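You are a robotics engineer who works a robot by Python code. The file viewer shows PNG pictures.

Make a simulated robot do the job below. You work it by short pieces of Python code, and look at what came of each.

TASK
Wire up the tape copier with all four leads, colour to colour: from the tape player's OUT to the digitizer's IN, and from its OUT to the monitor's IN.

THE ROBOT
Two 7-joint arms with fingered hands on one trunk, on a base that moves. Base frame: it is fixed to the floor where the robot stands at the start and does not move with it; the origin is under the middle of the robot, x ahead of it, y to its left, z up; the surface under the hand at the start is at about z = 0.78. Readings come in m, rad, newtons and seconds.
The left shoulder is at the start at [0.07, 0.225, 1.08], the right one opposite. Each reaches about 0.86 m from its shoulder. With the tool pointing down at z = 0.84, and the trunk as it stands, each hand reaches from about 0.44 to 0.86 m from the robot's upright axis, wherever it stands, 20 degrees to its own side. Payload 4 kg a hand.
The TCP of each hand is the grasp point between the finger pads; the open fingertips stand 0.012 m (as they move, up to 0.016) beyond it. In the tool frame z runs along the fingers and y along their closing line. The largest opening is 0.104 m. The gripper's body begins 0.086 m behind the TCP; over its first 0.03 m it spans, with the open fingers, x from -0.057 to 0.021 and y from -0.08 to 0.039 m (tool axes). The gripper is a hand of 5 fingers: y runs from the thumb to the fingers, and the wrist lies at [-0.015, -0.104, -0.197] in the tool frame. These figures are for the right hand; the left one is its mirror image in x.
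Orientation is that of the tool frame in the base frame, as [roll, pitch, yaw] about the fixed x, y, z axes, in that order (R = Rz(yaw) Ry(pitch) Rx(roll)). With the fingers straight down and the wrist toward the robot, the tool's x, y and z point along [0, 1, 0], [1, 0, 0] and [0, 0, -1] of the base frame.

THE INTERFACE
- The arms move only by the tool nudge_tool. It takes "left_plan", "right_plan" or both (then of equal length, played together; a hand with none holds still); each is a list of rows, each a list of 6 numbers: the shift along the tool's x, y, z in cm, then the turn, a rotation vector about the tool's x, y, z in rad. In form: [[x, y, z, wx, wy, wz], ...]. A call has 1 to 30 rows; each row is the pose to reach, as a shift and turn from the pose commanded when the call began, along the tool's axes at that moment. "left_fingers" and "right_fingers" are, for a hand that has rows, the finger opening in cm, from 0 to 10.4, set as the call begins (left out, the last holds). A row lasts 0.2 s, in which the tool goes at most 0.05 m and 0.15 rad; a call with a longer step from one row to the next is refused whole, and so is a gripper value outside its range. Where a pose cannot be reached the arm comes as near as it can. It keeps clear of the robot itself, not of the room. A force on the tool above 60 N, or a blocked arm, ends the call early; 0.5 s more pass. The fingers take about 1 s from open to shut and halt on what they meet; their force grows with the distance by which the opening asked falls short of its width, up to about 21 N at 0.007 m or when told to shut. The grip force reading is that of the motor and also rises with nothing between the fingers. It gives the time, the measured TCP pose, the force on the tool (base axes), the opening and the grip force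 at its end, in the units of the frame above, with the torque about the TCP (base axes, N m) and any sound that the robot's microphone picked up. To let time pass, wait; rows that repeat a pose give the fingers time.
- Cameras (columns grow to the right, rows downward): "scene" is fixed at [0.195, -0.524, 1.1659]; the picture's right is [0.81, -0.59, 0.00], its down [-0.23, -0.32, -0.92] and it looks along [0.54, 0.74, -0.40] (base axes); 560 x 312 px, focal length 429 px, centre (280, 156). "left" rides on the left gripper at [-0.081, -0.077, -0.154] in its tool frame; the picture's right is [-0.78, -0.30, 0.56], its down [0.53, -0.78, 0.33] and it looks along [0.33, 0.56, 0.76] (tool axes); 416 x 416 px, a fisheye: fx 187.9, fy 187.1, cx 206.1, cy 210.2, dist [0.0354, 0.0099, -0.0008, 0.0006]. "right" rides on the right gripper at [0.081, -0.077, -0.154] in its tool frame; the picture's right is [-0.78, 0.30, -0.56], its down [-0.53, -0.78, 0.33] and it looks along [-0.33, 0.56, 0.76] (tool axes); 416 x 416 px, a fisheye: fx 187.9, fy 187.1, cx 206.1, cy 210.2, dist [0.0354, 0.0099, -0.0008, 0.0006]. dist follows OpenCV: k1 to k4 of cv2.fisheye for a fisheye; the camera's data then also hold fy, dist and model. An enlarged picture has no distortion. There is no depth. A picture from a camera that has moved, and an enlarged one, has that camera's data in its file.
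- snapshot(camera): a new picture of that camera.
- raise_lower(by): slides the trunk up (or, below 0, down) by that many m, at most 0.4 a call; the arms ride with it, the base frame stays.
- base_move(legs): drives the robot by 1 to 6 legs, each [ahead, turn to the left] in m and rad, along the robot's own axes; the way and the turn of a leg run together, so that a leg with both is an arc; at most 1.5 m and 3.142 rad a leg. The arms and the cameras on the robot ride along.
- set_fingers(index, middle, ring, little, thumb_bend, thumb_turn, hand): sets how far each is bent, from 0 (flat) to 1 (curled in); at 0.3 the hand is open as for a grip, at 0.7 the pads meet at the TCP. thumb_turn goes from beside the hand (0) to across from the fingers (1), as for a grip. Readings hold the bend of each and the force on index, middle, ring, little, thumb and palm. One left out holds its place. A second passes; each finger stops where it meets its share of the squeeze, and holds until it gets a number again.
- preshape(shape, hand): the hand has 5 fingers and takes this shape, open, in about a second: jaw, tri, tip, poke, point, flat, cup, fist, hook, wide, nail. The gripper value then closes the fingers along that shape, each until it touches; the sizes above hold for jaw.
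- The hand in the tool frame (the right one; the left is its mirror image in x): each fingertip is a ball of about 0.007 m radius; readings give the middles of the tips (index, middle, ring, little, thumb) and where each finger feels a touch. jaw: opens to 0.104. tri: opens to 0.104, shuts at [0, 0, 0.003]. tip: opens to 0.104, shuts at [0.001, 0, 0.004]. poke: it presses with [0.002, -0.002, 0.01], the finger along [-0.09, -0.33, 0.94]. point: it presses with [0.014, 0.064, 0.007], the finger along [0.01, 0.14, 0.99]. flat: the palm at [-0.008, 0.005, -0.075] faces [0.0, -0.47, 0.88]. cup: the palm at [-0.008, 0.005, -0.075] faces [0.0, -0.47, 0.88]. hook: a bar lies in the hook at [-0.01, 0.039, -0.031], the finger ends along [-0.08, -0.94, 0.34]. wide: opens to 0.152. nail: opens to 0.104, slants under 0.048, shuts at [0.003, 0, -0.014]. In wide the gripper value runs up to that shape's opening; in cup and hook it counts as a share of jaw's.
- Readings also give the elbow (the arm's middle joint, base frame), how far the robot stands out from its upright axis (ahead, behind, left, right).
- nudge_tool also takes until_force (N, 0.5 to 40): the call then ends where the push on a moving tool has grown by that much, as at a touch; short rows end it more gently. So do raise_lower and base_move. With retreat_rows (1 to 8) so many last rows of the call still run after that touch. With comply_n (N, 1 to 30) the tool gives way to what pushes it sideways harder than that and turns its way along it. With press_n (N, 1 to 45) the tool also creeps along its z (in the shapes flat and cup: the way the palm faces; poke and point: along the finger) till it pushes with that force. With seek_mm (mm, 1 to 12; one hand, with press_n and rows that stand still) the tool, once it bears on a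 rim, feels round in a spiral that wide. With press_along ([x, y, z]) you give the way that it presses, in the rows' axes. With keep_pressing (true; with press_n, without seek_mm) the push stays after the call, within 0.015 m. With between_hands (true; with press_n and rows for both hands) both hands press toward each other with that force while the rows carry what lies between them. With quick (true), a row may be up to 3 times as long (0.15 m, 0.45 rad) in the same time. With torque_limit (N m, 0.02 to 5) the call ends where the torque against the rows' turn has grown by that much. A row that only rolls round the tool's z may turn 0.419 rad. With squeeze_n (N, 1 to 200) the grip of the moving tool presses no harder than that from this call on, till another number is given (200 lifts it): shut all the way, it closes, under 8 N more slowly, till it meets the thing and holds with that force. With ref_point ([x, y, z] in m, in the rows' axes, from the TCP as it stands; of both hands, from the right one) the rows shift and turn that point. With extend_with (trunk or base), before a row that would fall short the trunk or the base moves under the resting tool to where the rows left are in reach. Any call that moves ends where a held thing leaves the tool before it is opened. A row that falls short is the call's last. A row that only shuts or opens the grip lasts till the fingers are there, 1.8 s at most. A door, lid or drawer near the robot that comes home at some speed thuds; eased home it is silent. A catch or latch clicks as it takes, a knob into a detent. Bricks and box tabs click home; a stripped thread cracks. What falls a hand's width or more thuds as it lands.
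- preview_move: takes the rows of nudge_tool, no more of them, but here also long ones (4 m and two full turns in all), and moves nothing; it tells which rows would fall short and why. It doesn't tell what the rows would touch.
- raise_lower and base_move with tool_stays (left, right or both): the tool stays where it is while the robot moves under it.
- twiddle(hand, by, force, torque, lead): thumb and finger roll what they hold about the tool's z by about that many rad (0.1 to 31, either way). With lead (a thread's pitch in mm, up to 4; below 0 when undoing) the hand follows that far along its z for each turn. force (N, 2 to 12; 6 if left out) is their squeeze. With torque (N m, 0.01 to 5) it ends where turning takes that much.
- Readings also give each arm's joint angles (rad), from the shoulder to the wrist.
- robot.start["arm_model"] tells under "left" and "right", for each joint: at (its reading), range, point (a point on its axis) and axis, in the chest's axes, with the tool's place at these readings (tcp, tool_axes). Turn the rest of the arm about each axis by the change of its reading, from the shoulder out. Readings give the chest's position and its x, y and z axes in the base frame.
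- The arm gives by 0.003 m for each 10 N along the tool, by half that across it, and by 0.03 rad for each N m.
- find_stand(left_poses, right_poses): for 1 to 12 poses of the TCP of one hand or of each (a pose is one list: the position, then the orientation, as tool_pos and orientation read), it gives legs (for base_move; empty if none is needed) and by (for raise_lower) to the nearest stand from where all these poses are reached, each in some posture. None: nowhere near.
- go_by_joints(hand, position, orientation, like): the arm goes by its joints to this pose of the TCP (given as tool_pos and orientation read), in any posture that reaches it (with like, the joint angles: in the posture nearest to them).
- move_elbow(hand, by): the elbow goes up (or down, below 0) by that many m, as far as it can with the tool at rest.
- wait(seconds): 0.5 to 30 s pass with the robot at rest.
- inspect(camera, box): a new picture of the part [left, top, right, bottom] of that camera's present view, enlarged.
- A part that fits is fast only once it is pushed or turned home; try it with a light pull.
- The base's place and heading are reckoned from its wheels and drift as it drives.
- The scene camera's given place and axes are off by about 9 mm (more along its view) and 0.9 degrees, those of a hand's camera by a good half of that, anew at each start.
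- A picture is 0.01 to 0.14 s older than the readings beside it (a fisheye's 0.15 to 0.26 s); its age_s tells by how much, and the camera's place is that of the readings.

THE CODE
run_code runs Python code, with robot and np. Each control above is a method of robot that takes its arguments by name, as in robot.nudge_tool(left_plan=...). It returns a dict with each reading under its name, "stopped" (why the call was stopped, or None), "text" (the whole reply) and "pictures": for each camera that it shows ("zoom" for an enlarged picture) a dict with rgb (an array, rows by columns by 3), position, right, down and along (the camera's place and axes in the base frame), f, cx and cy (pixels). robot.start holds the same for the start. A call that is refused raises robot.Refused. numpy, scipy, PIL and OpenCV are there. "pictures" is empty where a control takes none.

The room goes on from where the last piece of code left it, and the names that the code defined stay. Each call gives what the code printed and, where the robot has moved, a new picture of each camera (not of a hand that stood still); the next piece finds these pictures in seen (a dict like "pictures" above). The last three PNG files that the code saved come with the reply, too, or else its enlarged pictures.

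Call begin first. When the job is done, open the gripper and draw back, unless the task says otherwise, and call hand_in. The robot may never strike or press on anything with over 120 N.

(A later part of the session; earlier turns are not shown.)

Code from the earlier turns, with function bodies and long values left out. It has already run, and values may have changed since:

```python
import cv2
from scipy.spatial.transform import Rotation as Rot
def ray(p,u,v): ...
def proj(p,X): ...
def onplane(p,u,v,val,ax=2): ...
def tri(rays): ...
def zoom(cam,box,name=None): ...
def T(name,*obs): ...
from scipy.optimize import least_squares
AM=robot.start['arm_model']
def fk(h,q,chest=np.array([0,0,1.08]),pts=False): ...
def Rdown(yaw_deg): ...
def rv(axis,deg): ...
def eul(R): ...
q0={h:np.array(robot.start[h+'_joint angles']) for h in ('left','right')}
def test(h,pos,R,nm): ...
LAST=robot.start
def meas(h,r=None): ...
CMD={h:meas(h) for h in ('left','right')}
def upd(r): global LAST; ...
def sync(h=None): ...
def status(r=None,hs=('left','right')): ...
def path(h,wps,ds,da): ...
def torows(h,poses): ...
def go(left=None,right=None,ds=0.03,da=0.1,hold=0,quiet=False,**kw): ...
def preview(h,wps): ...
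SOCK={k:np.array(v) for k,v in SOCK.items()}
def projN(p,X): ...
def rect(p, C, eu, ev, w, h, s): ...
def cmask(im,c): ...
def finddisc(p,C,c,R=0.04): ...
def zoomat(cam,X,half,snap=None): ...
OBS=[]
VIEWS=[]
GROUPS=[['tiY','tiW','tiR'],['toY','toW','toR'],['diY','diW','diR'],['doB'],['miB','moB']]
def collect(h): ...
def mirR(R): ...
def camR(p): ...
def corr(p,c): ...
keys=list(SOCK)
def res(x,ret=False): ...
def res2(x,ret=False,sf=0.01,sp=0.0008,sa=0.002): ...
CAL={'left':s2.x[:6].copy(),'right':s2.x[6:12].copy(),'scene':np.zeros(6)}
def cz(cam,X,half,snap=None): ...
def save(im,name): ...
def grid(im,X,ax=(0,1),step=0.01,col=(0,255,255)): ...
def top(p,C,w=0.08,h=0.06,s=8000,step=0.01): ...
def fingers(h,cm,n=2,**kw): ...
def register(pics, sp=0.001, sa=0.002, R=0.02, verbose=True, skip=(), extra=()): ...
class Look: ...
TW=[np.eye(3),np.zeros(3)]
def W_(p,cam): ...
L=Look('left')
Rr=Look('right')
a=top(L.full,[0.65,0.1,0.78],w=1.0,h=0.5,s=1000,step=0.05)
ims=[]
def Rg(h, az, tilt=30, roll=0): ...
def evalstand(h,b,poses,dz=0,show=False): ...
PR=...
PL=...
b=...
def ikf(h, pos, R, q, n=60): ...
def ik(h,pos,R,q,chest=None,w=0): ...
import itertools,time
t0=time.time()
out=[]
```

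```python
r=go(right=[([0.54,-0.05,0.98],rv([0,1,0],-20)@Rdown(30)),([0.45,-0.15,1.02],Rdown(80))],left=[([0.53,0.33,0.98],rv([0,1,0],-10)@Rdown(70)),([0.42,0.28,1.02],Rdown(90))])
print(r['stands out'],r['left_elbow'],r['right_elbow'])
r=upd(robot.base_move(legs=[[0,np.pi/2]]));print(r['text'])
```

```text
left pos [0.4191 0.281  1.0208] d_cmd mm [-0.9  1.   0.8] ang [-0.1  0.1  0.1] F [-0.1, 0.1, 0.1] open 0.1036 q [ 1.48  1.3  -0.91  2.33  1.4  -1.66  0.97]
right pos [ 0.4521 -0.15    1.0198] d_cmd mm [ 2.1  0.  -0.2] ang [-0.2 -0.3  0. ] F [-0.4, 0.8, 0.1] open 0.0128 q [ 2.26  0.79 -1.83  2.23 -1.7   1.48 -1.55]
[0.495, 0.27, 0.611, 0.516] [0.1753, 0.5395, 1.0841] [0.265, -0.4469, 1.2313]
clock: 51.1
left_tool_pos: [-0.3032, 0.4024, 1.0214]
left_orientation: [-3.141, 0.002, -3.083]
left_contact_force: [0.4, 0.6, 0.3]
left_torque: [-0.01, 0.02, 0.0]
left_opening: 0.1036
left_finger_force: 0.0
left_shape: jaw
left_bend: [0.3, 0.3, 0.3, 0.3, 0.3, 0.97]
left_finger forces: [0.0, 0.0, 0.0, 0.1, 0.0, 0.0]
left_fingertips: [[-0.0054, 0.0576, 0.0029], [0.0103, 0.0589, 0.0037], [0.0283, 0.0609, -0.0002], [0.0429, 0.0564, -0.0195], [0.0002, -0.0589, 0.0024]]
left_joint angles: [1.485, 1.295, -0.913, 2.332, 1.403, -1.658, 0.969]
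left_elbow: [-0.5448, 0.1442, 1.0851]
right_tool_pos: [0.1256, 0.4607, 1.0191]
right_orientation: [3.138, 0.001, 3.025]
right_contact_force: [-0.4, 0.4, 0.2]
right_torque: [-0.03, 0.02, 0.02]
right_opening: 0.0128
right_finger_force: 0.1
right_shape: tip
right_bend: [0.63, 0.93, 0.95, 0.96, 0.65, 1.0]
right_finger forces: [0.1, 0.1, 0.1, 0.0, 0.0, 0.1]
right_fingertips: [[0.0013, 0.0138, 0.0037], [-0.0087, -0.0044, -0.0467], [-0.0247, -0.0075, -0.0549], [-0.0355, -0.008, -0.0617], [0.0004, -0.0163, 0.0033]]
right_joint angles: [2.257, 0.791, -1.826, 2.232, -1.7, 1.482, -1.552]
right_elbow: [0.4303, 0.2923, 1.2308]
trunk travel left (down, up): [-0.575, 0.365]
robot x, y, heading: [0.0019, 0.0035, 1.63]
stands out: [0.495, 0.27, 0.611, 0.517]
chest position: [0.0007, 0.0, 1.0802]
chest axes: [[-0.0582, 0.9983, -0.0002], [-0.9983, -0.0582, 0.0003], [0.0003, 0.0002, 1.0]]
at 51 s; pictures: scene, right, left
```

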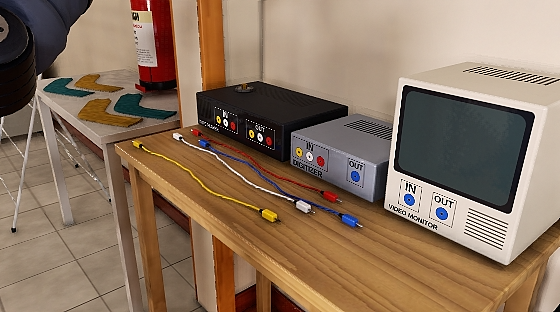

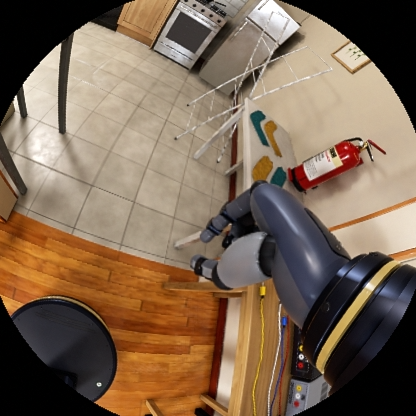

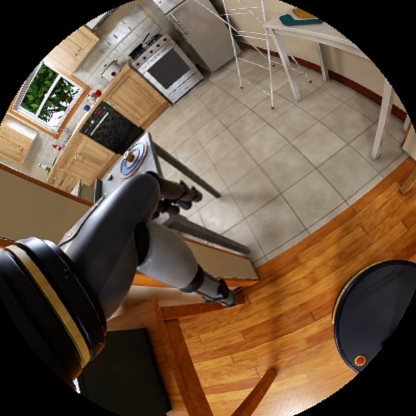

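```python
pl=corr(seen['left'],CAL['left']);pr=corr(seen['right'],CAL['right'])
a=top(pl,[-0.1,0.55,0.0],w=2.0,h=2.0,s=350,step=0.2)
b=top(pr,[-0.1,0.55,0.0],w=2.0,h=2.0,s=350,step=0.2)
save(np.hstack([a,b]),'a.png');print(pl['position'],pr['position'])
for uv in [(258,282),(248,250),(218,197),(275,370),(374,158)]: print(uv,onplane(pl,*uv,0))
```

```text
[-0.2207  0.3309  1.1732] [0.0322 0.3964 1.1755]
(258, 282) [-0.5791  0.4584  0.    ]
(248, 250) [-0.5665  0.6813  0.    ]
(218, 197) [-0.6352  1.1807  0.    ]
(275, 370) [-0.658  -0.1141  0.    ]
(374, 158) [0.4837 0.7964 0.    ]
at 51 s; pictures: a.png
```

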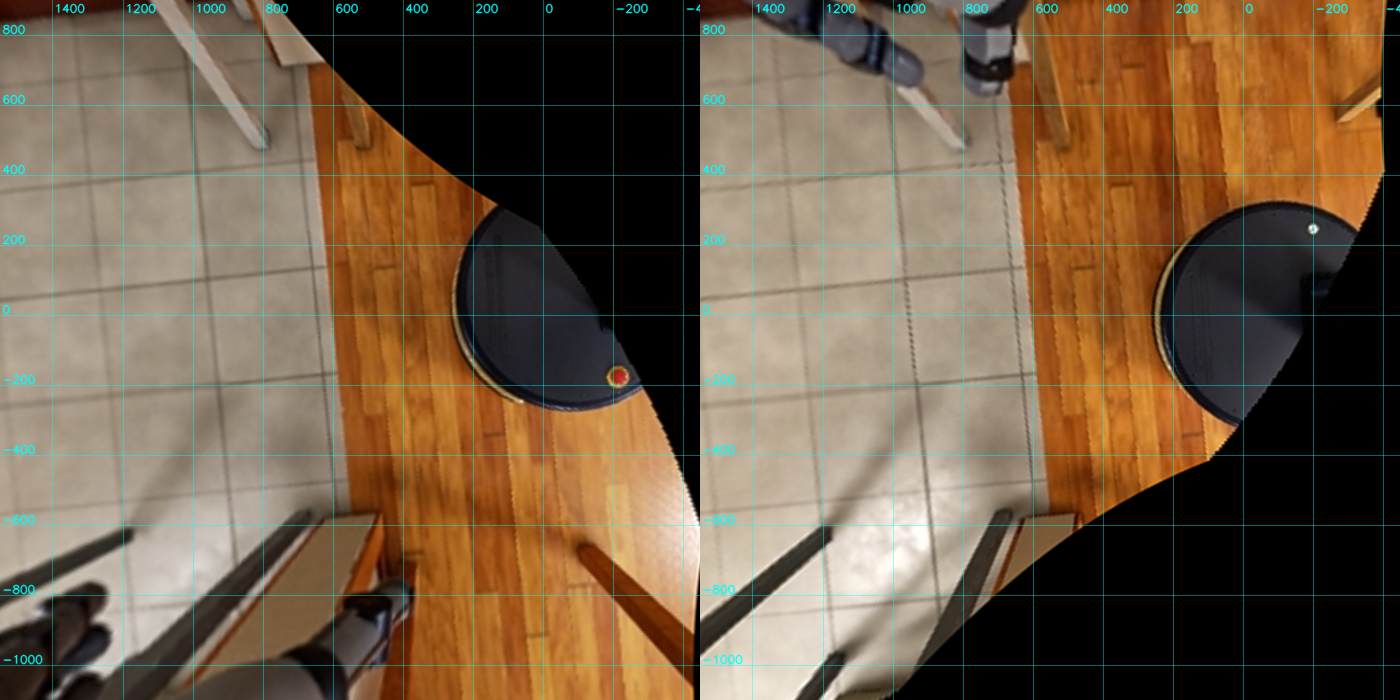

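```python
r=upd(robot.base_move(legs=[[0,np.radians(70)-1.63],[0.39,0]]));print(r['stopped'],r['robot x, y, heading'])
r=upd(robot.base_move(legs=[[0,-r['robot x, y, heading'][2]]]));print(r['stopped'],r['robot x, y, heading'])
r=upd(robot.base_move(legs=[[-0.08,0]]));print(r['stopped'],r['robot x, y, heading'])
sync();status()
```

```text
None [0.1398, 0.3645, 1.216]
None [0.1371, 0.3645, -0.059]
None [0.0565, 0.3732, -0.058]
left pos [0.495  0.6247 1.019 ] d_cmd mm [0. 0. 0.] ang [0. 0. 0.] F [0.6, -0.2, 0.8] open 0.1036 q [ 1.48  1.3  -0.91  2.33  1.4  -1.66  0.97]
right pos [0.5007 0.194  1.016 ] d_cmd mm [0. 0. 0.] ang [0. 0. 0.] F [1.3, -1.2, 0.1] open 0.0128 q [ 2.26  0.79 -1.83  2.24 -1.7   1.48 -1.55]
at 60 s; pictures: scene, right, left
```

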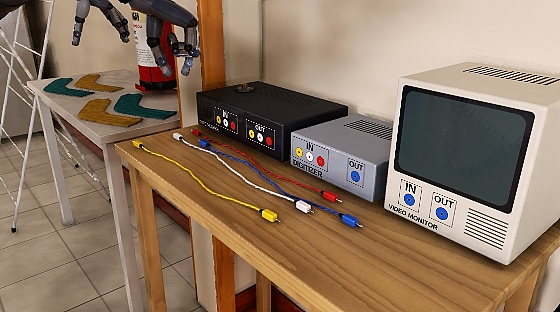

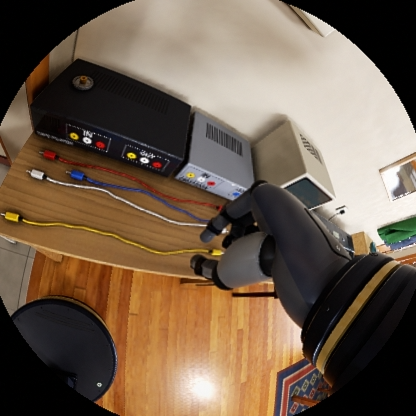

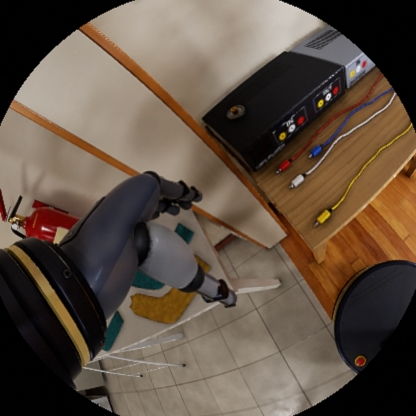

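```python
def meas(h,r=None):
    r=r or LAST
    return TW[0]@np.array(r[h+'_tool_pos'])+TW[1],TW[0]@Rot.from_euler('xyz',r[h+'_orientation']).as_matrix()
def relocate(cams=('left','right'),R=0.035,skip=()):
    ob=[]
    for cam in cams:
        Lk=Look(cam,reg=False)
        for g in GROUPS:
            C=np.mean([SOCK[k] for k in g],0);pc=Lk.full;d=C-pc['position'];dist=np.linalg.norm(d)
            if d@pc['along']/dist<0.4 or d[0]/dist<0.25: continue
            p=Lk.z(C,np.clip(pc['f']*0.085/dist,25,70))
            for k in g:
                if k in skip: continue
                f=finddisc(p,SOCK[k],k[-1],R)
                if f is not None: ob.append((p,k,f[0]))
    b=TW[0]@np.r_[LAST['robot x, y, heading'][:2],0]+TW[1]
    def tf(x): 
        Rz=rv([0,0,1],x[2]);return Rz,b-Rz@b+np.r_[x[:2],0]
    def rs(x):
        Rz,t=tf(x)
        return np.array([(projN(p,Rz.T@(SOCK[k]-t))-uv)/p['f']*np.linalg.norm(SOCK[k]-p['position'])*1000 for p,k,uv in ob])
    s=least_squares(lambda x:np.r_[rs(x).ravel(),x[:2]/0.03,x[2]/2],np.zeros(3),loss='soft_l1',x_scale=[.001,.001,.1])
    print([o[1] for o in ob],s.x,'rms',np.sqrt((rs(s.x)**2).mean()));print(rs(s.x).round(1).T)
    Rz,t=tf(s.x);TW[0],TW[1]=Rz@TW[0],Rz@TW[1]+t;sync()
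relocate()
```

```text
['tiY', 'tiW', 'tiR', 'toY', 'toW', 'toR', 'diY', 'diR', 'tiY', 'tiW', 'tiR', 'toY', 'toW', 'toR', 'diY', 'diR', 'doB'] [ 0.0076 -0.0056 -0.6903] rms 3.0586303473418317
[[ 0.2  0.  -0.2  0.2  0.2  0.2  0.1  1.  -7.7 -6.7 -6.  -4.3 -3.8 -3.4 -2.5 -2.  -1.5]
 [-0.5 -0.7 -0.9 -2.2 -2.6 -3.3 -5.3 -8.  -0.  -0.1 -0.3 -0.3 -0.4 -0.5 -0.8 -1.1 -1.4]]
at 60 s; pictures: 164_zoom.png, 165_zoom.png, 166_zoom.png
```

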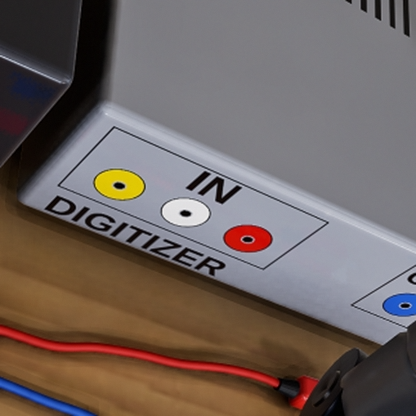

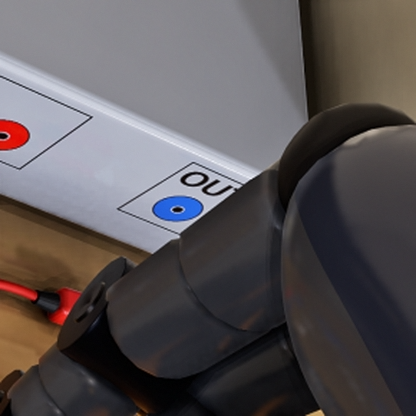

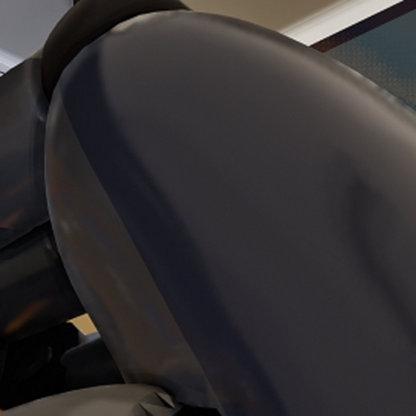

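```python
print(LAST['chest position'],LAST['chest axes'])
L=Look('left',sp=0.01,sa=0.02,R=0.03);Rr=Look('right',sp=0.01,sa=0.02,R=0.03)
for h,Lk in (('left',L),('right',Rr)):
    p,R=meas(h);print(R.T@(W_(Lk.snap,h)['position']-p), R.T@W_(Lk.snap,h)['along'])
r=upd(robot.wait(seconds=1));status()
L=Look('left',sp=0.01,sa=0.02,R=0.03);Rr=Look('right',sp=0.01,sa=0.02,R=0.03)
print(r['robot x, y, heading'],r['chest position'],r['chest axes'])
```

```text
[0.059, 0.3717, 1.0799] [[0.9981, -0.061, -0.0028], [0.061, 0.9981, 0.0], [0.0028, -0.0001, 1.0]]
reg ['diR', 'diY', 'doB', 'tiR', 'tiW', 'tiY', 'toR', 'toW', 'toY'] before 4.50 after 0.17 mm [-6.3  0.3 -3.6] [-0.21 -0.83  0.23]
reg ['diR', 'diY', 'doB', 'tiR', 'tiW', 'tiY', 'toR', 'toW', 'toY'] before 3.26 after 0.06 mm [-1.9  3.2  1.2] [-0.21  0.07  0.26]
[-0.0801 -0.0758 -0.153 ] [0.3356 0.555  0.7612]
[ 0.0812 -0.0772 -0.1555] [-0.3352  0.5556  0.7609]
left pos [0.5025 0.615  1.0205] d_cmd mm [-3.1  1.2  1.5] ang [-0.  -0.1  0. ] F [-0.2, 0.4, 0.4] open 0.1036 q [ 1.48  1.3  -0.91  2.33  1.4  -1.66  0.97]
right pos [0.504  0.1831 1.019 ] d_cmd mm [-2.1  0.   3. ] ang [-0.  -0.1  0.1] F [0.2, 1.1, 0.2] open 0.0128 q [ 2.26  0.79 -1.83  2.24 -1.7   1.48 -1.55]
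reg ['diR', 'diY', 'doB', 'tiR', 'tiW', 'tiY', 'toR', 'toW', 'toY'] before 8.52 after 0.14 mm [-1.2  1.  -5.7] [-0.08 -0.53  0.1 ]
reg ['diR', 'diY', 'doB', 'tiR', 'tiW', 'tiY', 'toR', 'toW', 'toY'] before 2.99 after 0.07 mm [ 1.9  3.9 -2.5] [-0.26  0.03  0.19]
[0.0565, 0.3732, -0.058] [0.0568, 0.3719, 1.0805] [[0.9981, -0.061, -0.0004], [0.061, 0.9981, -0.0001], [0.0004, 0.0, 1.0]]
at 61 s; pictures: scene, 187_zoom.png, 188_zoom.png, 189_zoom.png
```

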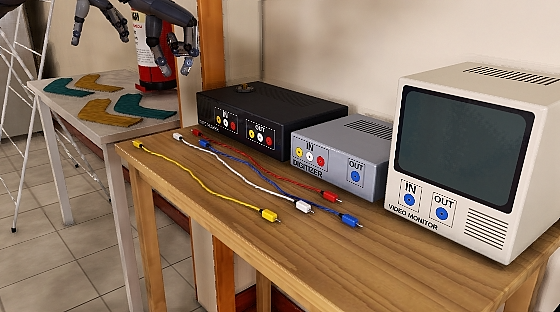

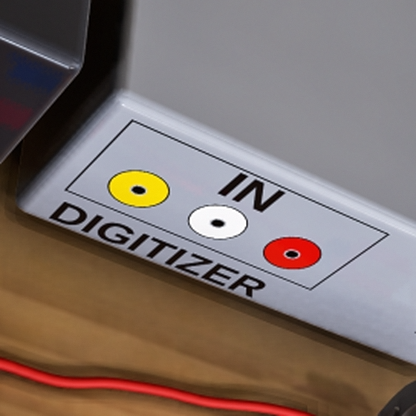

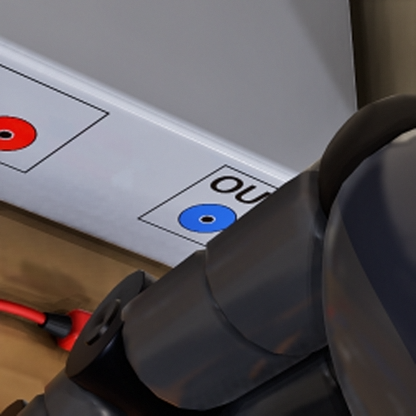

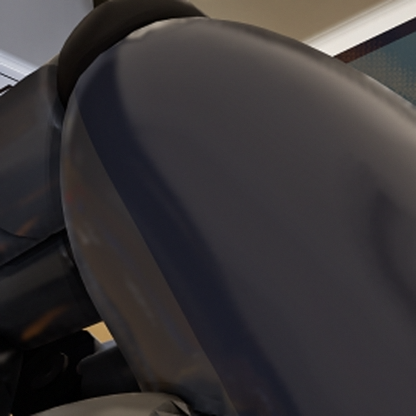

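```python
relocate()
def collect2(h,stand,skip=()):
    Lk=Look(h,reg=False);pc=Lk.full;vi=len(VIEWS);VIEWS.append(dict(h=h,pc=Lk.snap,stand=stand,z=[],q=LAST[h+'_joint angles'],raw=(LAST[h+'_tool_pos'],LAST[h+'_orientation'])));got=[]
    for g in GROUPS:
        C=np.mean([SOCK[k] for k in g],0);d=C-pc['position'];dist=np.linalg.norm(d)
        if d@pc['along']/dist<0.45 or d[0]/dist<0.25: continue
        p=zoomat(h,C,np.clip(pc['f']*0.075/dist,25,70),pc);q=W_(corr(p,CAL[h]),h)
        for k in g:
            if k in skip: continue
            f=finddisc(q,SOCK[k],k[-1],0.025)
            if f is not None and f[2]/f[1]<1.1: OBS.append((vi,k,p,f[0]));got.append(k)
    print(h,vi,got)
collect2('left',1);collect2('right',1)
seq=[(([0.54,0.60,0.95],rv([0,1,0],-20)@Rdown(60)),([0.56,0.25,0.93],rv([0,1,0],-20)@Rdown(60))),
(([0.55,0.58,0.92],rv([1,0,0],-30)@rv([0,1,0],-20)@Rdown(50)),([0.58,0.22,0.90],rv([0,1,0],-35)@Rdown(10))),
(([0.54,0.60,1.0],rv([1,0,0],-30)@rv([0,1,0],-30)@Rdown(80)),([0.60,0.30,0.90],rv([1,0,0],30)@Rdown(92))),
(([0.50,0.62,0.95],rv([0,1,0],-10)@Rdown(35)),([0.56,0.18,0.95],rv([0,1,0],-40)@Rdown(100)))]
for a,b in seq:
    r=go(left=a,right=b,hold=2)
    if r['stopped']: break
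    upd(robot.wait(seconds=0.7))
    collect2('left',1);collect2('right',1)
```

```text
['tiY', 'tiW', 'tiR', 'toY', 'toW', 'toR', 'diY', 'diR', 'tiY', 'tiW', 'tiR', 'toY', 'toW', 'toR', 'diY', 'diR', 'doB'] [-0.0006 -0.0017  0.4201] rms 0.6615982931434479
[[ 0.5  0.2 -0.1  0.1  0.  -0.1 -0.4  0.1  1.6  0.8  0.1 -0.3 -0.5 -0.7 -0.8 -0.8 -1. ]
 [-1.5 -1.2 -0.8 -0.3 -0.   0.3  1.   1.2  0.9  0.5  0.2  0.1  0.  -0.1  0.1  0.1  0.2]]
left 15 ['tiY', 'tiW', 'tiR', 'toY', 'toW', 'toR', 'diY', 'diR']
right 16 ['tiY', 'tiW', 'tiR', 'toY', 'toW', 'toR', 'diY', 'diR', 'doB']
left pos [0.5398 0.6001 0.947 ] d_cmd mm [-0.2  0.1 -3. ] ang [ 0.3  0.2 -0. ] F [0.1, 0.3, 0.3] open 0.1036 q [ 1.17  1.52 -1.05  2.43  1.01 -0.91  0.59]
right pos [0.5593 0.2502 0.929 ] d_cmd mm [-0.7  0.2 -1. ] ang [-0.1  0.   0. ] F [0.4, 0.0, -0.1] open 0.0128 q [ 2.    0.41 -1.98  2.22 -2.22  1.66 -0.78]
left 17 ['tiY', 'tiW', 'tiR', 'toY', 'toW', 'toR', 'diY', 'diR', 'doB']
right 18 ['tiY', 'tiW', 'tiR', 'toY', 'toW', 'toR', 'diY', 'diR']
left pos [0.5509 0.5791 0.9194] d_cmd mm [ 0.9 -0.9 -0.6] ang [ 0.1 -0.3  0.1] F [-0.1, 0.1, 0.4] open 0.1036 q [ 0.96  1.62 -1.2   2.26  1.45 -0.12  0.18]
right pos [0.579  0.2194 0.8983] d_cmd mm [-1.  -0.6 -1.7] ang [-0.2  0.  -0. ] F [-0.3, -0.7, -0.4] open 0.0128 q [ 1.95  0.25 -2.09  2.03 -1.99  1.79  0.13]
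left 19 ['tiY', 'tiW', 'tiR', 'toY', 'toW', 'toR', 'diY', 'diR', 'doB', 'miB']
right 20 ['tiY', 'tiW', 'tiR', 'toY', 'toW', 'toR', 'diY', 'diR', 'doB', 'miB', 'moB']
left pos [0.5426 0.5999 0.9936] d_cmd mm [ 2.6 -0.1 -6.4] ang [ 1.  -0.4 -1.9] F [0.8, -0.2, -0.4] open 0.1036 q [ 1.37  1.72 -1.37  2.51  0.54 -0.58  1.57]
right pos [0.5883 0.2512 0.899 ] d_cmd mm [-11.7 -48.8  -1. ] ang [  0.   -4.5 -49.9] F [0.0, 0.3, -0.2] open 0.0128 q [ 2.05  0.42 -2.17  2.19 -2.3   1.39 -0.27]
left 21 ['tiY', 'tiW', 'tiR', 'toY', 'toW', 'toR', 'diY', 'diR']
right 22 ['tiY', 'tiW', 'tiR', 'toY', 'toW', 'toR', 'diY', 'diR', 'doB', 'miB', 'moB']
left pos [0.504  0.6211 0.945 ] d_cmd mm [ 4.   1.1 -5. ] ang [ 0.9 -0.3 -2. ] F [-0.6, -0.5, -0.5] open 0.1036 q [ 1.22  1.57 -1.02  2.26  1.74 -0.97 -0.3 ]
right pos [0.4695 0.2062 0.9414] d_cmd mm [-90.5  26.2  -8.6] ang [  0.4  -4.6 -50.1] F [0.0, 0.1, -0.3] open 0.0128 q [ 2.21 -0.14 -2.23  2.34 -1.76  2.02 -0.23]
left 23 ['tiY', 'tiW', 'tiR', 'toY', 'toW', 'toR', 'diY', 'diR', 'doB', 'miB', 'moB']
right 24 ['toY', 'toW', 'toR', 'diY', 'diR', 'doB', 'miB', 'moB']
at 73 s; pictures: scene, right, left, 263_zoom.png, 264_zoom.png, 265_zoom.png
```

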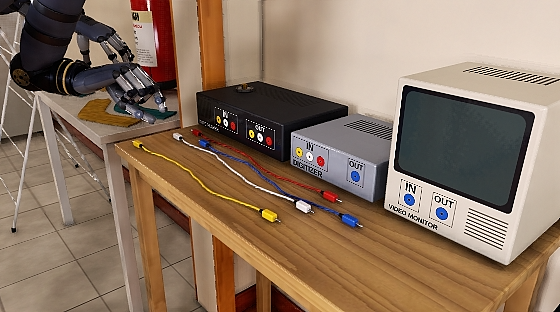

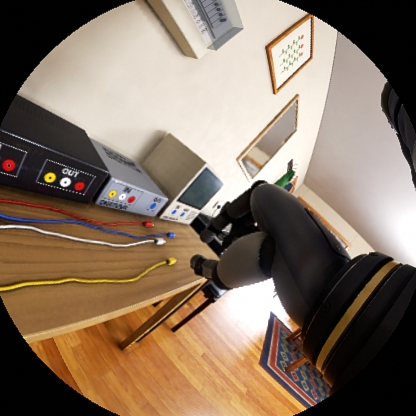

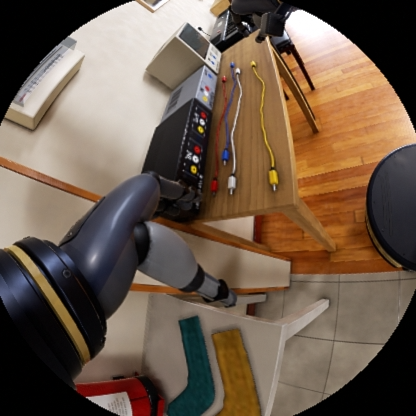

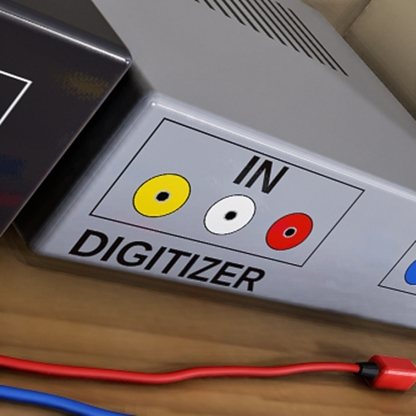

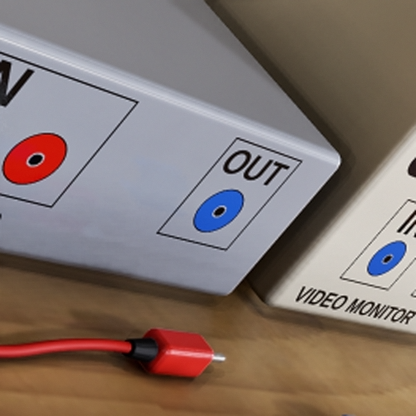

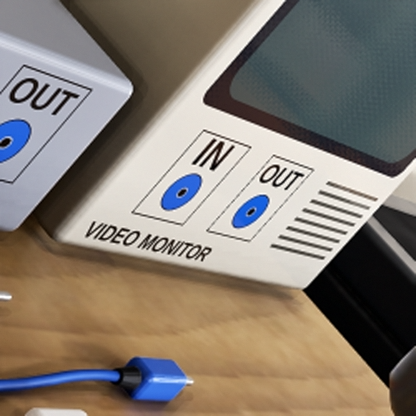

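```python
sync()
class Halt(Exception): pass
def extra_text(r):
    ks=tuple(k+':' for k in r)
    return [l for l in r['text'].split('\n') if not l.startswith(ks)]
def go(left=None,right=None,ds=0.03,da=0.1,hold=0,quiet=False,ok_stop=False,tol=0.005,**kw):
    P={h:path(h,w if isinstance(w,list) else [w],ds,da) for h,w in (('left',left),('right',right)) if w is not None}
    n=max(len(v) for v in P.values())+hold
    for h in P: P[h]=P[h]+[P[h][-1]]*(n-len(P[h]))
    for s in range(0,n,30):
        args={h+'_plan':torows(h,P[h][s:s+30]) for h in P}
        r=upd(robot.nudge_tool(**args,**kw))
        bad=False
        for h in P:
            CMD[h]=P[h][s:s+30][-1];p,R=meas(h)
            if np.linalg.norm(p-CMD[h][0])>tol or Rot.from_matrix(R@CMD[h][1].T).magnitude()>0.035: bad=True
        if r['stopped'] or bad:
            status(r,list(P));print(extra_text(r))
            for h in P: sync(h)
            if ok_stop: return r
            raise Halt('fell short or stopped')
    if not quiet: status(r,list(P))
    t=[l for l in extra_text(r) if 'joints allow' not in l]
    if t: print(t)
    return r
from scipy.sparse import lil_matrix
nv=len(VIEWS)
B0=np.array([0.0565,0.3732,0])
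def viewpic(p,vi,x):
    h=VIEWS[vi]['h'];C=x[:6] if h=='left' else x[6:12]
    q=corr(p,C+x[51+6*vi:57+6*vi])
    if VIEWS[vi].get('stand',0)==1:
        Rz=rv([0,0,1],x[50]*100);t=B0-Rz@B0+np.r_[x[48:50],0]
        q['position']=Rz@q['position']+t
        for k in ('right','down','along'): q[k]=Rz@q[k]
    return q
def res3(x,ret=False,sp=0.0007,sa=0.0012):
    P=x[12:48].reshape(-1,3);Dv=x[51:].reshape(-1,6);out=[];cache={}
    for vi,k,p,uv in OBS:
        if id(p) not in cache: cache[id(p)]=viewpic(p,vi,x)
        q=cache[id(p)];X=P[keys.index(k)]
        out.append((projN(q,X)-uv)/p['f']*np.linalg.norm(X-q['position'])*1000)
    out=np.array(out)
    if ret: return out
    return np.r_[out.ravel()/0.1,x[:3]/0.005,x[3:6]/0.009,x[6:9]/0.005,x[9:12]/0.009,(Dv/([sp]*3+[sa]*3)).ravel()]
x0=np.r_[CAL['left'],CAL['right'],np.array([SOCK[k] for k in keys]).ravel(),0.007,-0.007,-0.003,np.zeros(6*nv)]
t0=time.time();s3=least_squares(res3,x0,loss='soft_l1',f_scale=2,x_scale=0.001,max_nfev=12)
e=res3(s3.x,True);print('rms',np.sqrt((e**2).mean()),np.abs(e).max(),time.time()-t0)
sd=np.sqrt(np.diag(np.linalg.inv(s3.jac.T@s3.jac)))
print(s3.x[:12],sd[:12],s3.x[48:51],sd[48:51])
for i,k in enumerate(keys): print(k,s3.x[12+3*i:15+3*i],sd[12+3*i:15+3*i])
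D3=s3.x[51:].reshape(-1,6)
for vi,V in enumerate(VIEWS):
    Rc=camR(V['pc']);print(vi,V['h'],(Rc@D3[vi,:3]*1000).round(1),np.degrees(Rc@D3[vi,3:]).round(2))
```

```text
rms 0.31858280602386413 2.8176958997423633 29.82062792778015
[-0.0016  0.0016  0.001  -0.0079  0.0086  0.0043  0.0008 -0.0054 -0.0013 -0.0093 -0.0021  0.0036] [0.0005 0.0005 0.0006 0.001  0.0009 0.001  0.0005 0.0005 0.0006 0.0009 0.001  0.001 ] [ 0.0074 -0.0064 -0.0035] [0.0006 0.0007 0.0004]
tiY [0.7121 0.421  0.8241] [0.0006 0.0006 0.0007]
tiW [0.7145 0.3892 0.824 ] [0.0006 0.0006 0.0007]
tiR [0.7168 0.3575 0.824 ] [0.0006 0.0006 0.0007]
toY [0.7223 0.2821 0.8238] [0.0006 0.0005 0.0006]
toW [0.7247 0.2503 0.8238] [0.0006 0.0005 0.0006]
toR [0.727  0.2185 0.8237] [0.0006 0.0005 0.0006]
diY [0.7411 0.1277 0.8235] [0.0006 0.0004 0.0007]
diW [0.743  0.0958 0.8235] [0.0006 0.0004 0.0007]
diR [0.745  0.064  0.8235] [0.0006 0.0005 0.0007]
doB [ 0.7504 -0.0267  0.8233] [0.0006 0.0005 0.0007]
miB [ 0.7576 -0.1444  0.823 ] [0.0007 0.0006 0.0008]
moB [ 0.7614 -0.2043  0.8229] [0.0008 0.0008 0.0009]
0 left [ 0.3 -0.9  0.2] [-0.01 -0.01 -0.02]
1 right [0.2 0.3 0.9] [ 0.01 -0.02  0.01]
2 left [-1.   0.   0.7] [-0.01  0.    0.01]
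3 right [ 0.  -0.6  0.7] [-0.   -0.01 -0.02]
4 left [-0.6  0.4 -0.1] [0.01 0.01 0.  ]
5 right [0.2 0.3 0.2] [ 0.   -0.01  0.01]
6 left [ 0.6 -0.2 -0.3] [-0.02 -0.    0.01]
7 right [ 0.3 -0.1 -0.2] [ 0.01  0.   -0.01]
8 left [ 0.5 -0.   0.6] [-0.02 -0.02  0.02]
9 right [ 0.4 -0.6  0.3] [-0.01 -0.01 -0.01]
10 left [-0.2  0.   0.2] [ 0. -0. -0.]
11 right [-0.1  0.8 -0.2] [0.01 0.   0.02]
12 left [-0.6 -0.2 -0.8] [-0.01  0.02  0.  ]
13 right [-0.5  0.9 -0.3] [0.   0.01 0.02]
14 right [ 0.5 -1.4 -1.2] [-0.06  0.01 -0.02]
15 left [ 0.  -0.2 -0.3] [ 0.01  0.01 -0.01]
16 right [ 0.2  0.5 -0.5] [0.01 0.   0.01]
17 left [ 0.5  0.4 -0. ] [ 0.02 -0.    0.01]
18 right [-0.3 -0.3 -0.1] [-0.    0.01 -0.01]
19 left [-0.1 -0.1 -0.4] [ 0.02  0.01 -0.  ]
20 right [-0.3 -0.1  0.4] [ 0.01  0.   -0.02]
21 left [ 0.3  0.2 -0.1] [ 0.   -0.    0.02]
22 right [-0.3  0.3 -1.6] [0.02 0.02 0.01]
23 left [ 0.  -0.5  0.9] [-0.01 -0.02 -0.03]
24 right [ 0.4  0.3 -0.1] [ 0.02 -0.    0.01]
at 73 s; pictures: none, as the robot has not moved
```

```python
x=s3.x.copy();no=2*len(OBS)
for it in range(4):
    f0=res3(x);J=np.array([(res3(x+np.eye(len(x))[i]*1e-6)-f0)/1e-6 for i in range(len(x))]).T
    for j in range(8):
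        w=np.ones(len(f0))
        if j: w[:no]=1/np.sqrt(1+((f0+J@dx)[:no]/2)**2)
        dx=-np.linalg.lstsq(J*w[:,None],f0*w,rcond=None)[0]
    x+=dx;e=res3(x,True);print(np.sqrt((e**2).mean()),np.abs(e).max(),np.abs(dx).max())
print(x[:12],x[48:51]);D3=x[51:].reshape(-1,6);print(D3.std(0))
for i,k in enumerate(keys): print(k,x[12+3*i:15+3*i]);SOCK[k]=x[12+3*i:15+3*i].copy()
CAL['left'],CAL['right']=x[:6].copy(),x[6:12].copy()
Rz=rv([0,0,1],x[50]*100);TW[0],TW[1]=Rz,B0-Rz@B0+np.r_[x[48:50],0];sync()
for vi in range(15,25):
    Rc=camR(VIEWS[vi]['pc']);print(vi,VIEWS[vi]['h'],(Rc@D3[vi,:3]*1000).round(1),np.degrees(Rc@D3[vi,3:]).round(2))
status()
```

```text
0.0965954415435363 0.7594279983109814 0.0030823637349421864
0.09658465120658569 0.7626159545505111 2.2581511473104263e-05
0.09658448359206442 0.7626137653277614 5.6156218833718364e-08
0.09658448384220283 0.7626137709610336 3.6202480274515e-10
[-0.002   0.0019  0.0002 -0.0072  0.0079  0.0044  0.0015 -0.0055 -0.0012 -0.0095 -0.0026  0.0037] [ 0.0077 -0.0038 -0.0048]
[0.0006 0.0004 0.0005 0.0008 0.0009 0.001 ]
tiY [0.7132 0.422  0.8236]
tiW [0.7154 0.3901 0.8236]
tiR [0.7177 0.3583 0.8235]
toY [0.7231 0.2826 0.8235]
toW [0.7254 0.2506 0.8235]
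toR [0.7277 0.2187 0.8235]
diY [0.7415 0.1277 0.8234]
diW [0.7433 0.0958 0.8234]
diR [0.7452 0.0638 0.8234]
doB [ 0.7503 -0.0268  0.8234]
miB [ 0.7571 -0.1443  0.8233]
moB [ 0.7605 -0.204   0.8234]
15 left [ 0.1 -0.1 -0.2] [ 0.01  0.   -0.03]
16 right [-0.   0.5 -0.1] [-0.06 -0.    0.05]
17 left [ 0.8  0.5 -0.3] [ 0.04 -0.01 -0.03]
18 right [-0.7 -0.4  0.5] [-0.02  0.01  0.05]
19 left [-0.7 -0.1 -0.2] [0.01 0.04 0.02]
20 right [ 0.  -0.5  0.9] [ 0.01 -0.02 -0.03]
21 left [-0.3  0.4  0.1] [-0.07 -0.    0.05]
22 right [-0.2  0.3 -1. ] [-0.01  0.04  0.02]
23 left [ 0.7 -0.4  0.2] [ 0.01 -0.03 -0.1 ]
24 right [ 0.3 -0.1 -0.1] [ 0.03 -0.    0.02]
left pos [0.5053 0.6234 0.9447] d_cmd mm [0. 0. 0.] ang [0. 0. 0.] F [0.3, 0.1, -0.2] open 0.1036 q [ 1.22  1.57 -1.02  2.26  1.74 -0.97 -0.3 ]
right pos [0.4695 0.2086 0.9415] d_cmd mm [0. 0. 0.] ang [0. 0. 0.] F [-0.3, 0.5, -0.4] open 0.0128 q [ 2.21 -0.14 -2.23  2.34 -1.76  2.02 -0.23]
at 73 s; pictures: none, as the robot has not moved
```

```python
def sphere(n=60):
    i=np.arange(n)+.5;ph=np.arccos(1-2*i/n);th=np.pi*(1+5**.5)*i
    return np.c_[np.cos(th)*np.sin(ph),np.sin(th)*np.sin(ph),np.cos(ph)]
SP=np.vstack([sphere(120),np.eye(3),-np.eye(3)])
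PM=dict(l=0.014,w=0.007,r=0.0025,pin=0.014,pr=0.0016)
def parts():
    l,w,r=PM['l'],PM['w'],PM['r']
    body=np.vstack([np.array([a*(l-r),b*(w-r),c*(w-r)])+SP*r for a in(1,-1) for b in(1,-1) for c in(1,-1)])
    th=np.linspace(0,2*np.pi,32,endpoint=False);ring=lambda x,r:np.c_[np.full(32,x),r*np.cos(th),r*np.sin(th)]
    pin=np.vstack([ring(l,PM['pr']),np.array([l+PM['pin']-PM['pr'],0,0])+SP*PM['pr']])
    boot=np.vstack([ring(-l,0.0045),ring(-l-0.0095,0.0033)])
    return dict(body=body,pin=pin,boot=boot)
def hull(p,pts,C,R):
    uv=projN(p,C+pts@R.T);i=cv2.convexHull(uv.astype(np.float32),returnPoints=False).ravel();return uv[i],pts[i]
def overlay(p,C,R,half=0.04,size=480,marks=(),ctr=None):
    ctr=C if ctr is None else ctr
    d=ctr-p['position'];d/=np.linalg.norm(d);eu=np.cross(d,[0,0,1.]) if abs(d[2])<0.98 else np.array(p['right']);eu/=np.linalg.norm(eu);ev=np.cross(d,eu)
    s=size/(2*half);im,X=rect(p,ctr,eu,ev,2*half,2*half,s);dist=np.linalg.norm(ctr-p['position'])
    q=dict(position=p['position'],right=eu,down=ev,along=d,f=s*dist,cx=im.shape[1]/2,cy=im.shape[0]/2,rgb=im.copy())
    if R is not None:
        for k,pts in parts().items():
            uv,_=hull(q,pts,C,R);cv2.polylines(im,[np.round((uv-.5)*16).astype(np.int32)],True,(0,255,0),1,cv2.LINE_AA,4)
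    for m in marks:
        X_,rad=(m if isinstance(m,tuple) else (m,0.0004))
        u=projN(q,np.array(X_))-.5;cv2.circle(im,tuple(np.round(u*16).astype(int).tolist()),int(16*rad*q['f']/np.linalg.norm(X_-q['position'])),(255,0,255),1,cv2.LINE_AA,4)
    overlay.q=q
    return im
def bodyprob(rgb,c):
    f=rgb.astype(np.float32)+4;R_,G,B=f[...,0],f[...,1],f[...,2];mx=f.max(-1);mn=f.min(-1)
    if c=='R': v=((R_-G)/R_-0.55)/0.25*np.clip((R_-35)/25,0,1)-np.clip((60-R_)/25,0,1)
    if c=='B': v=((B-R_)/mx-0.3)/0.3*np.clip((B-25)/25,0,1)-np.clip((50-B)/25,0,1)
    if c=='Y': v=np.minimum(((G-B)/G-0.68)/0.15,(G-80)/30)
    if c=='W': v=np.minimum((0.3-(mx-mn)/mx)/0.15,(mn-105)/35)
    return np.clip(v,-1,1).astype(np.float32)
def edges(p,c,C,R,rng,use=('body','pin')):
    P=parts();out=[];Hs={k:hull(p,v,C,R) for k,v in P.items()};mm=p['f']/np.linalg.norm(C-p['position'])/1000
    lab=cv2.GaussianBlur(cv2.cvtColor(np.ascontiguousarray(p['rgb']),cv2.COLOR_RGB2LAB).astype(np.float32),(0,0),0.8);bp=cv2.GaussianBlur(bodyprob(p['rgb'],c),(0,0),0.8)
    for k in use:
        uv,X=Hs[k];uv2,X2=np.roll(uv,-1,0),np.roll(X,-1,0);Ls=np.linalg.norm(uv2-uv,axis=1);cs=np.r_[0,np.cumsum(Ls)];cen=uv.mean(0)
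        for sarc in np.arange(0,cs[-1],mm*(1.0 if k=='body' else 0.6)):
            i=min(np.searchsorted(cs,sarc,'right')-1,len(Ls)-1);a=(sarc-cs[i])/max(Ls[i],1e-9);u=uv[i]+a*(uv2[i]-uv[i]);Xm=X[i]+a*(X2[i]-X[i])
            t=(uv2[i]-uv[i])/max(Ls[i],1e-9);n=np.array([t[1],-t[0]]);n*=np.sign(n@(u-cen))
            if any(cv2.pointPolygonTest(Hs[o][0].astype(np.float32),(float(u[0]),float(u[1])),True)>-0.8*mm for o in Hs if o!=k): continue
            rr=(rng if k=='body' else min(rng,1.4))*mm;ts=np.arange(-rr,rr,0.25);pts=(u+ts[:,None]*n-.5).astype(np.float32)
            if pts.min()<1 or pts[:,0].max()>bp.shape[1]-2 or pts[:,1].max()>bp.shape[0]-2: continue
            Lb=cv2.remap(lab,pts[None,:,0],pts[None,:,1],cv2.INTER_LINEAR)[0];g=np.linalg.norm(np.gradient(Lb,axis=0)*[1,1.5,1.5],axis=1)
            if k=='body':
                b=cv2.remap(bp,pts[None,:,0],pts[None,:,1],cv2.INTER_LINEAR)[0];z=np.where((b[:-1]>0)&(b[1:]<=0))[0]
                if not len(z): continue
                j=z[np.argmin(np.abs(ts[z]))];lo=max(0,j-6);j=lo+np.argmax(g[lo:j+7])
            else:
                ch=np.hypot(Lb[:,1]-128,Lb[:,2]-128);g=np.maximum(np.gradient(ch),0)*2+np.maximum(-np.gradient(Lb[:,0]),0)*0.3;j=np.argmax(g)
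                if g[j]<1 or j in(0,len(g)-1): continue
            out.append((Xm,u+ts[j]*n,n,mm,k))
    return out
def fitplug(ps,c,C,R,dof='table',rngs=(4,3,2,1.2,1.0),prior=None,use=('body','pin'),verbose=True):
    C=np.array(C,float);C0,R0=C.copy(),R.copy()
    for it,rng in enumerate(rngs):
        E=[(p,edges(p,c,C,R,rng,use if rng<2.5 else('body',))) for p in ps];E=[(p,np.array([e[0] for e in es]),np.array([e[1] for e in es]),np.array([e[2] for e in es]),es[0][3]) for p,es in E if len(es)>3]
        def pose(x):
            if dof=='table': return C+np.r_[x[:2],0],Rot.from_rotvec([0,0,x[2]]).as_matrix()@R
            return C+x[:3],Rot.from_rotvec(x[3:]).as_matrix()@R
        def rs(x,pr=True):
            Cn,Rn=pose(x);o=np.concatenate([((projN(p,Cn+X@Rn.T)-U)*N).sum(1)/mm for p,X,U,N,mm in E])
            if prior is not None and pr: o=np.r_[o,0.6*R0.T@(Cn-C0)/prior[0],0.6*Rot.from_matrix(R0.T@Rn).as_rotvec()/prior[1]]
            return o
        n=3 if dof=='table' else 6
        s=least_squares(rs,np.zeros(n),loss='cauchy',f_scale=max(0.25,rng/4),x_scale=[.001,.001,.03] if n==3 else [.001]*3+[.03]*3)
        e=rs(s.x,False);C,R=pose(s.x)
    if verbose: print('plug',c,C,'az %.1f el %.1f roll %.1f'%(np.degrees(np.arctan2(R[1,0],R[0,0])),np.degrees(np.arcsin(R[2,0])),np.degrees(np.arcsin(R[2,1]))),'n',len(e),'med %.2f'%np.median(np.abs(e)),'bias %.2f'%np.median(e),'inl %.2f'%np.mean(np.abs(e)<0.4))
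    return C,R
def azof(R): return np.degrees(np.arctan2(R[1,0],R[0,0]))
r=go(right=[([0.55,0.25,0.93],Rg('right',50)),([0.62,0.33,0.88],Rg('right',92))],right_fingers=3.0)
upd(robot.wait(seconds=0.5))
Rr=Look('right');L=Look('left')
C=np.array([0.6465,0.380,0.787]);pa=Rr.z(C,28);pb=L.z(C,22)
C,R=fitplug([pa,pb],'B',C,rv([0,0,1],92))
C6,R6=fitplug([pa,pb],'B',C,R,dof='6')
save(np.hstack([overlay(pa,C,R),overlay(pb,C,R)]),'a.png')
```

```text
right pos [0.6185 0.3272 0.8799] d_cmd mm [-1.5 -2.8 -0.1] ang [-0.2  0.3  0.3] F [-0.1, 0.4, 0.6] open 0.0271 q [ 1.97  0.52 -2.19  1.89 -2.16  0.49 -1.25]
reg ['diR', 'doB', 'tiR', 'tiW', 'tiY'] before 0.97 after 0.12 mm [ 0.6 -0.3  0.7] [ 0.07 -0.06 -0.02]
reg ['doB', 'miB', 'moB', 'tiR', 'tiW', 'tiY', 'toW', 'toY'] before 1.19 after 0.24 mm [ 0.1 -0.5  0.6] [ 0.05 -0.04 -0.08]
plug B [0.6477 0.3803 0.787 ] az 95.4 el 0.0 roll 0.0 n 148 med 0.20 bias 0.14 inl 0.76
plug B [0.6477 0.3806 0.7848] az 95.1 el 4.6 roll -13.8 n 193 med 0.15 bias 0.09 inl 0.72
at 78 s; pictures: scene, right, a.png
```

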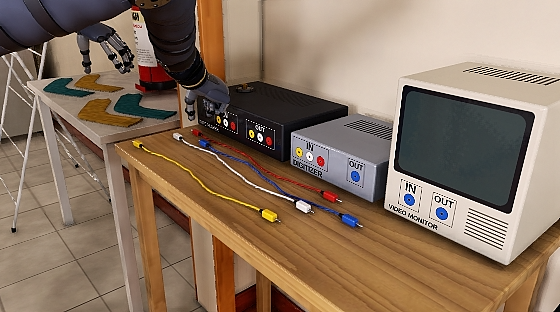

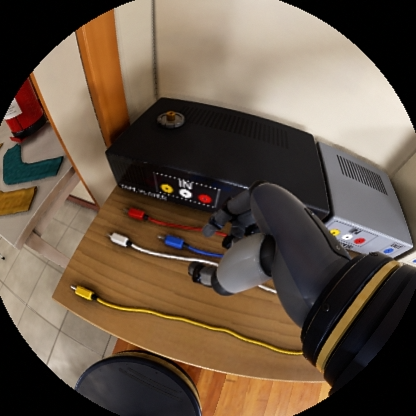

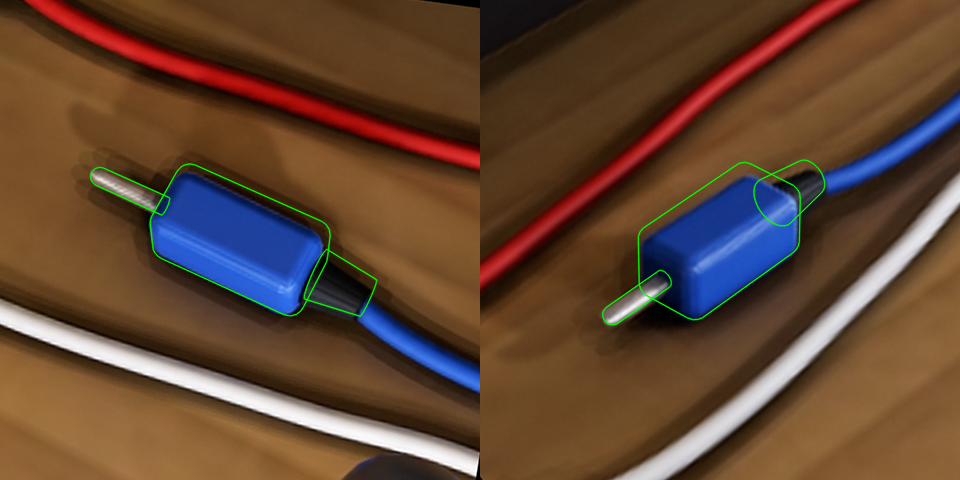

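```python
ps=[]
for vi in (0,8,10,1,3,5,7,9,11,13):
    for p in VIEWS[vi]['z']:
        q=viewpic(p,vi,x);u=proj(q,[0.708,-0.01,0.787])
        if 40<u[0]<376 and 40<u[1]<376: ps.append(q);break
for w,r_,l in ((0.007,0.0025,0.014),(0.0065,0.0025,0.014),(0.0065,0.002,0.0135),(0.006,0.002,0.014),(0.0065,0.003,0.014)):
    PM.update(w=w,r=r_,l=l);print(w,r_,l)
    C,R=fitplug(ps,'R',[0.708,-0.006,0.7865],rv([0,0,1],-85),dof='6')
    fitplug([pa,pb],'B',[0.6477,0.380,0.7865],rv([0,0,1],95),dof='6')
PM.update(w=0.0065,r=0.0025,l=0.014)
C,R=fitplug(ps,'R',[0.708,-0.006,0.7865],rv([0,0,1],-85),dof='6')
Cb,Rb=fitplug([pa,pb],'B',[0.6477,0.380,0.7865],rv([0,0,1],95),dof='6')
save(np.vstack([np.hstack([overlay(ps[i],C,R,0.03) for i in (1,5)]),np.hstack([overlay(pa,Cb,Rb,0.03),overlay(pb,Cb,Rb,0.03)])]),'a.png')
```

```text
0.007 0.0025 0.014
plug R [ 0.7093 -0.0069  0.7848] az -86.7 el 2.4 roll 31.4 n 1244 med 0.20 bias 0.04 inl 0.75
plug B [0.6477 0.3805 0.7848] az 95.2 el 4.7 roll -14.2 n 194 med 0.16 bias 0.10 inl 0.70
0.0065 0.0025 0.014
plug R [ 0.7087 -0.0069  0.7854] az -85.6 el 1.2 roll 17.3 n 1319 med 0.22 bias 0.04 inl 0.76
plug B [0.6474 0.3805 0.7859] az 94.5 el 2.3 roll -4.3 n 206 med 0.16 bias 0.14 inl 0.83
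0.0065 0.002 0.0135
plug R [ 0.709  -0.0071  0.7852] az -87.0 el 2.8 roll 20.7 n 1277 med 0.21 bias 0.02 inl 0.77
plug B [0.6473 0.3808 0.786 ] az 94.0 el 1.9 roll -6.3 n 204 med 0.16 bias 0.13 inl 0.73
0.006 0.002 0.014
plug R [ 0.7082 -0.007   0.7861] az -84.5 el -0.1 roll -4.8 n 1292 med 0.22 bias 0.02 inl 0.79
plug B [0.6472 0.3805 0.7863] az 94.1 el 1.4 roll 7.2 n 209 med 0.17 bias -0.00 inl 0.82
0.0065 0.003 0.014
plug R [ 0.7082 -0.007   0.7861] az -84.7 el 0.2 roll 4.4 n 1378 med 0.19 bias 0.07 inl 0.81
plug B [0.6472 0.3806 0.7862] az 93.9 el 1.4 roll -0.7 n 208 med 0.10 bias 0.07 inl 0.86
plug R [ 0.7087 -0.0069  0.7854] az -85.6 el 1.2 roll 17.3 n 1319 med 0.22 bias 0.04 inl 0.76
plug B [0.6474 0.3805 0.7859] az 94.5 el 2.3 roll -4.3 n 206 med 0.16 bias 0.14 inl 0.83
at 78 s; pictures: a.png
```

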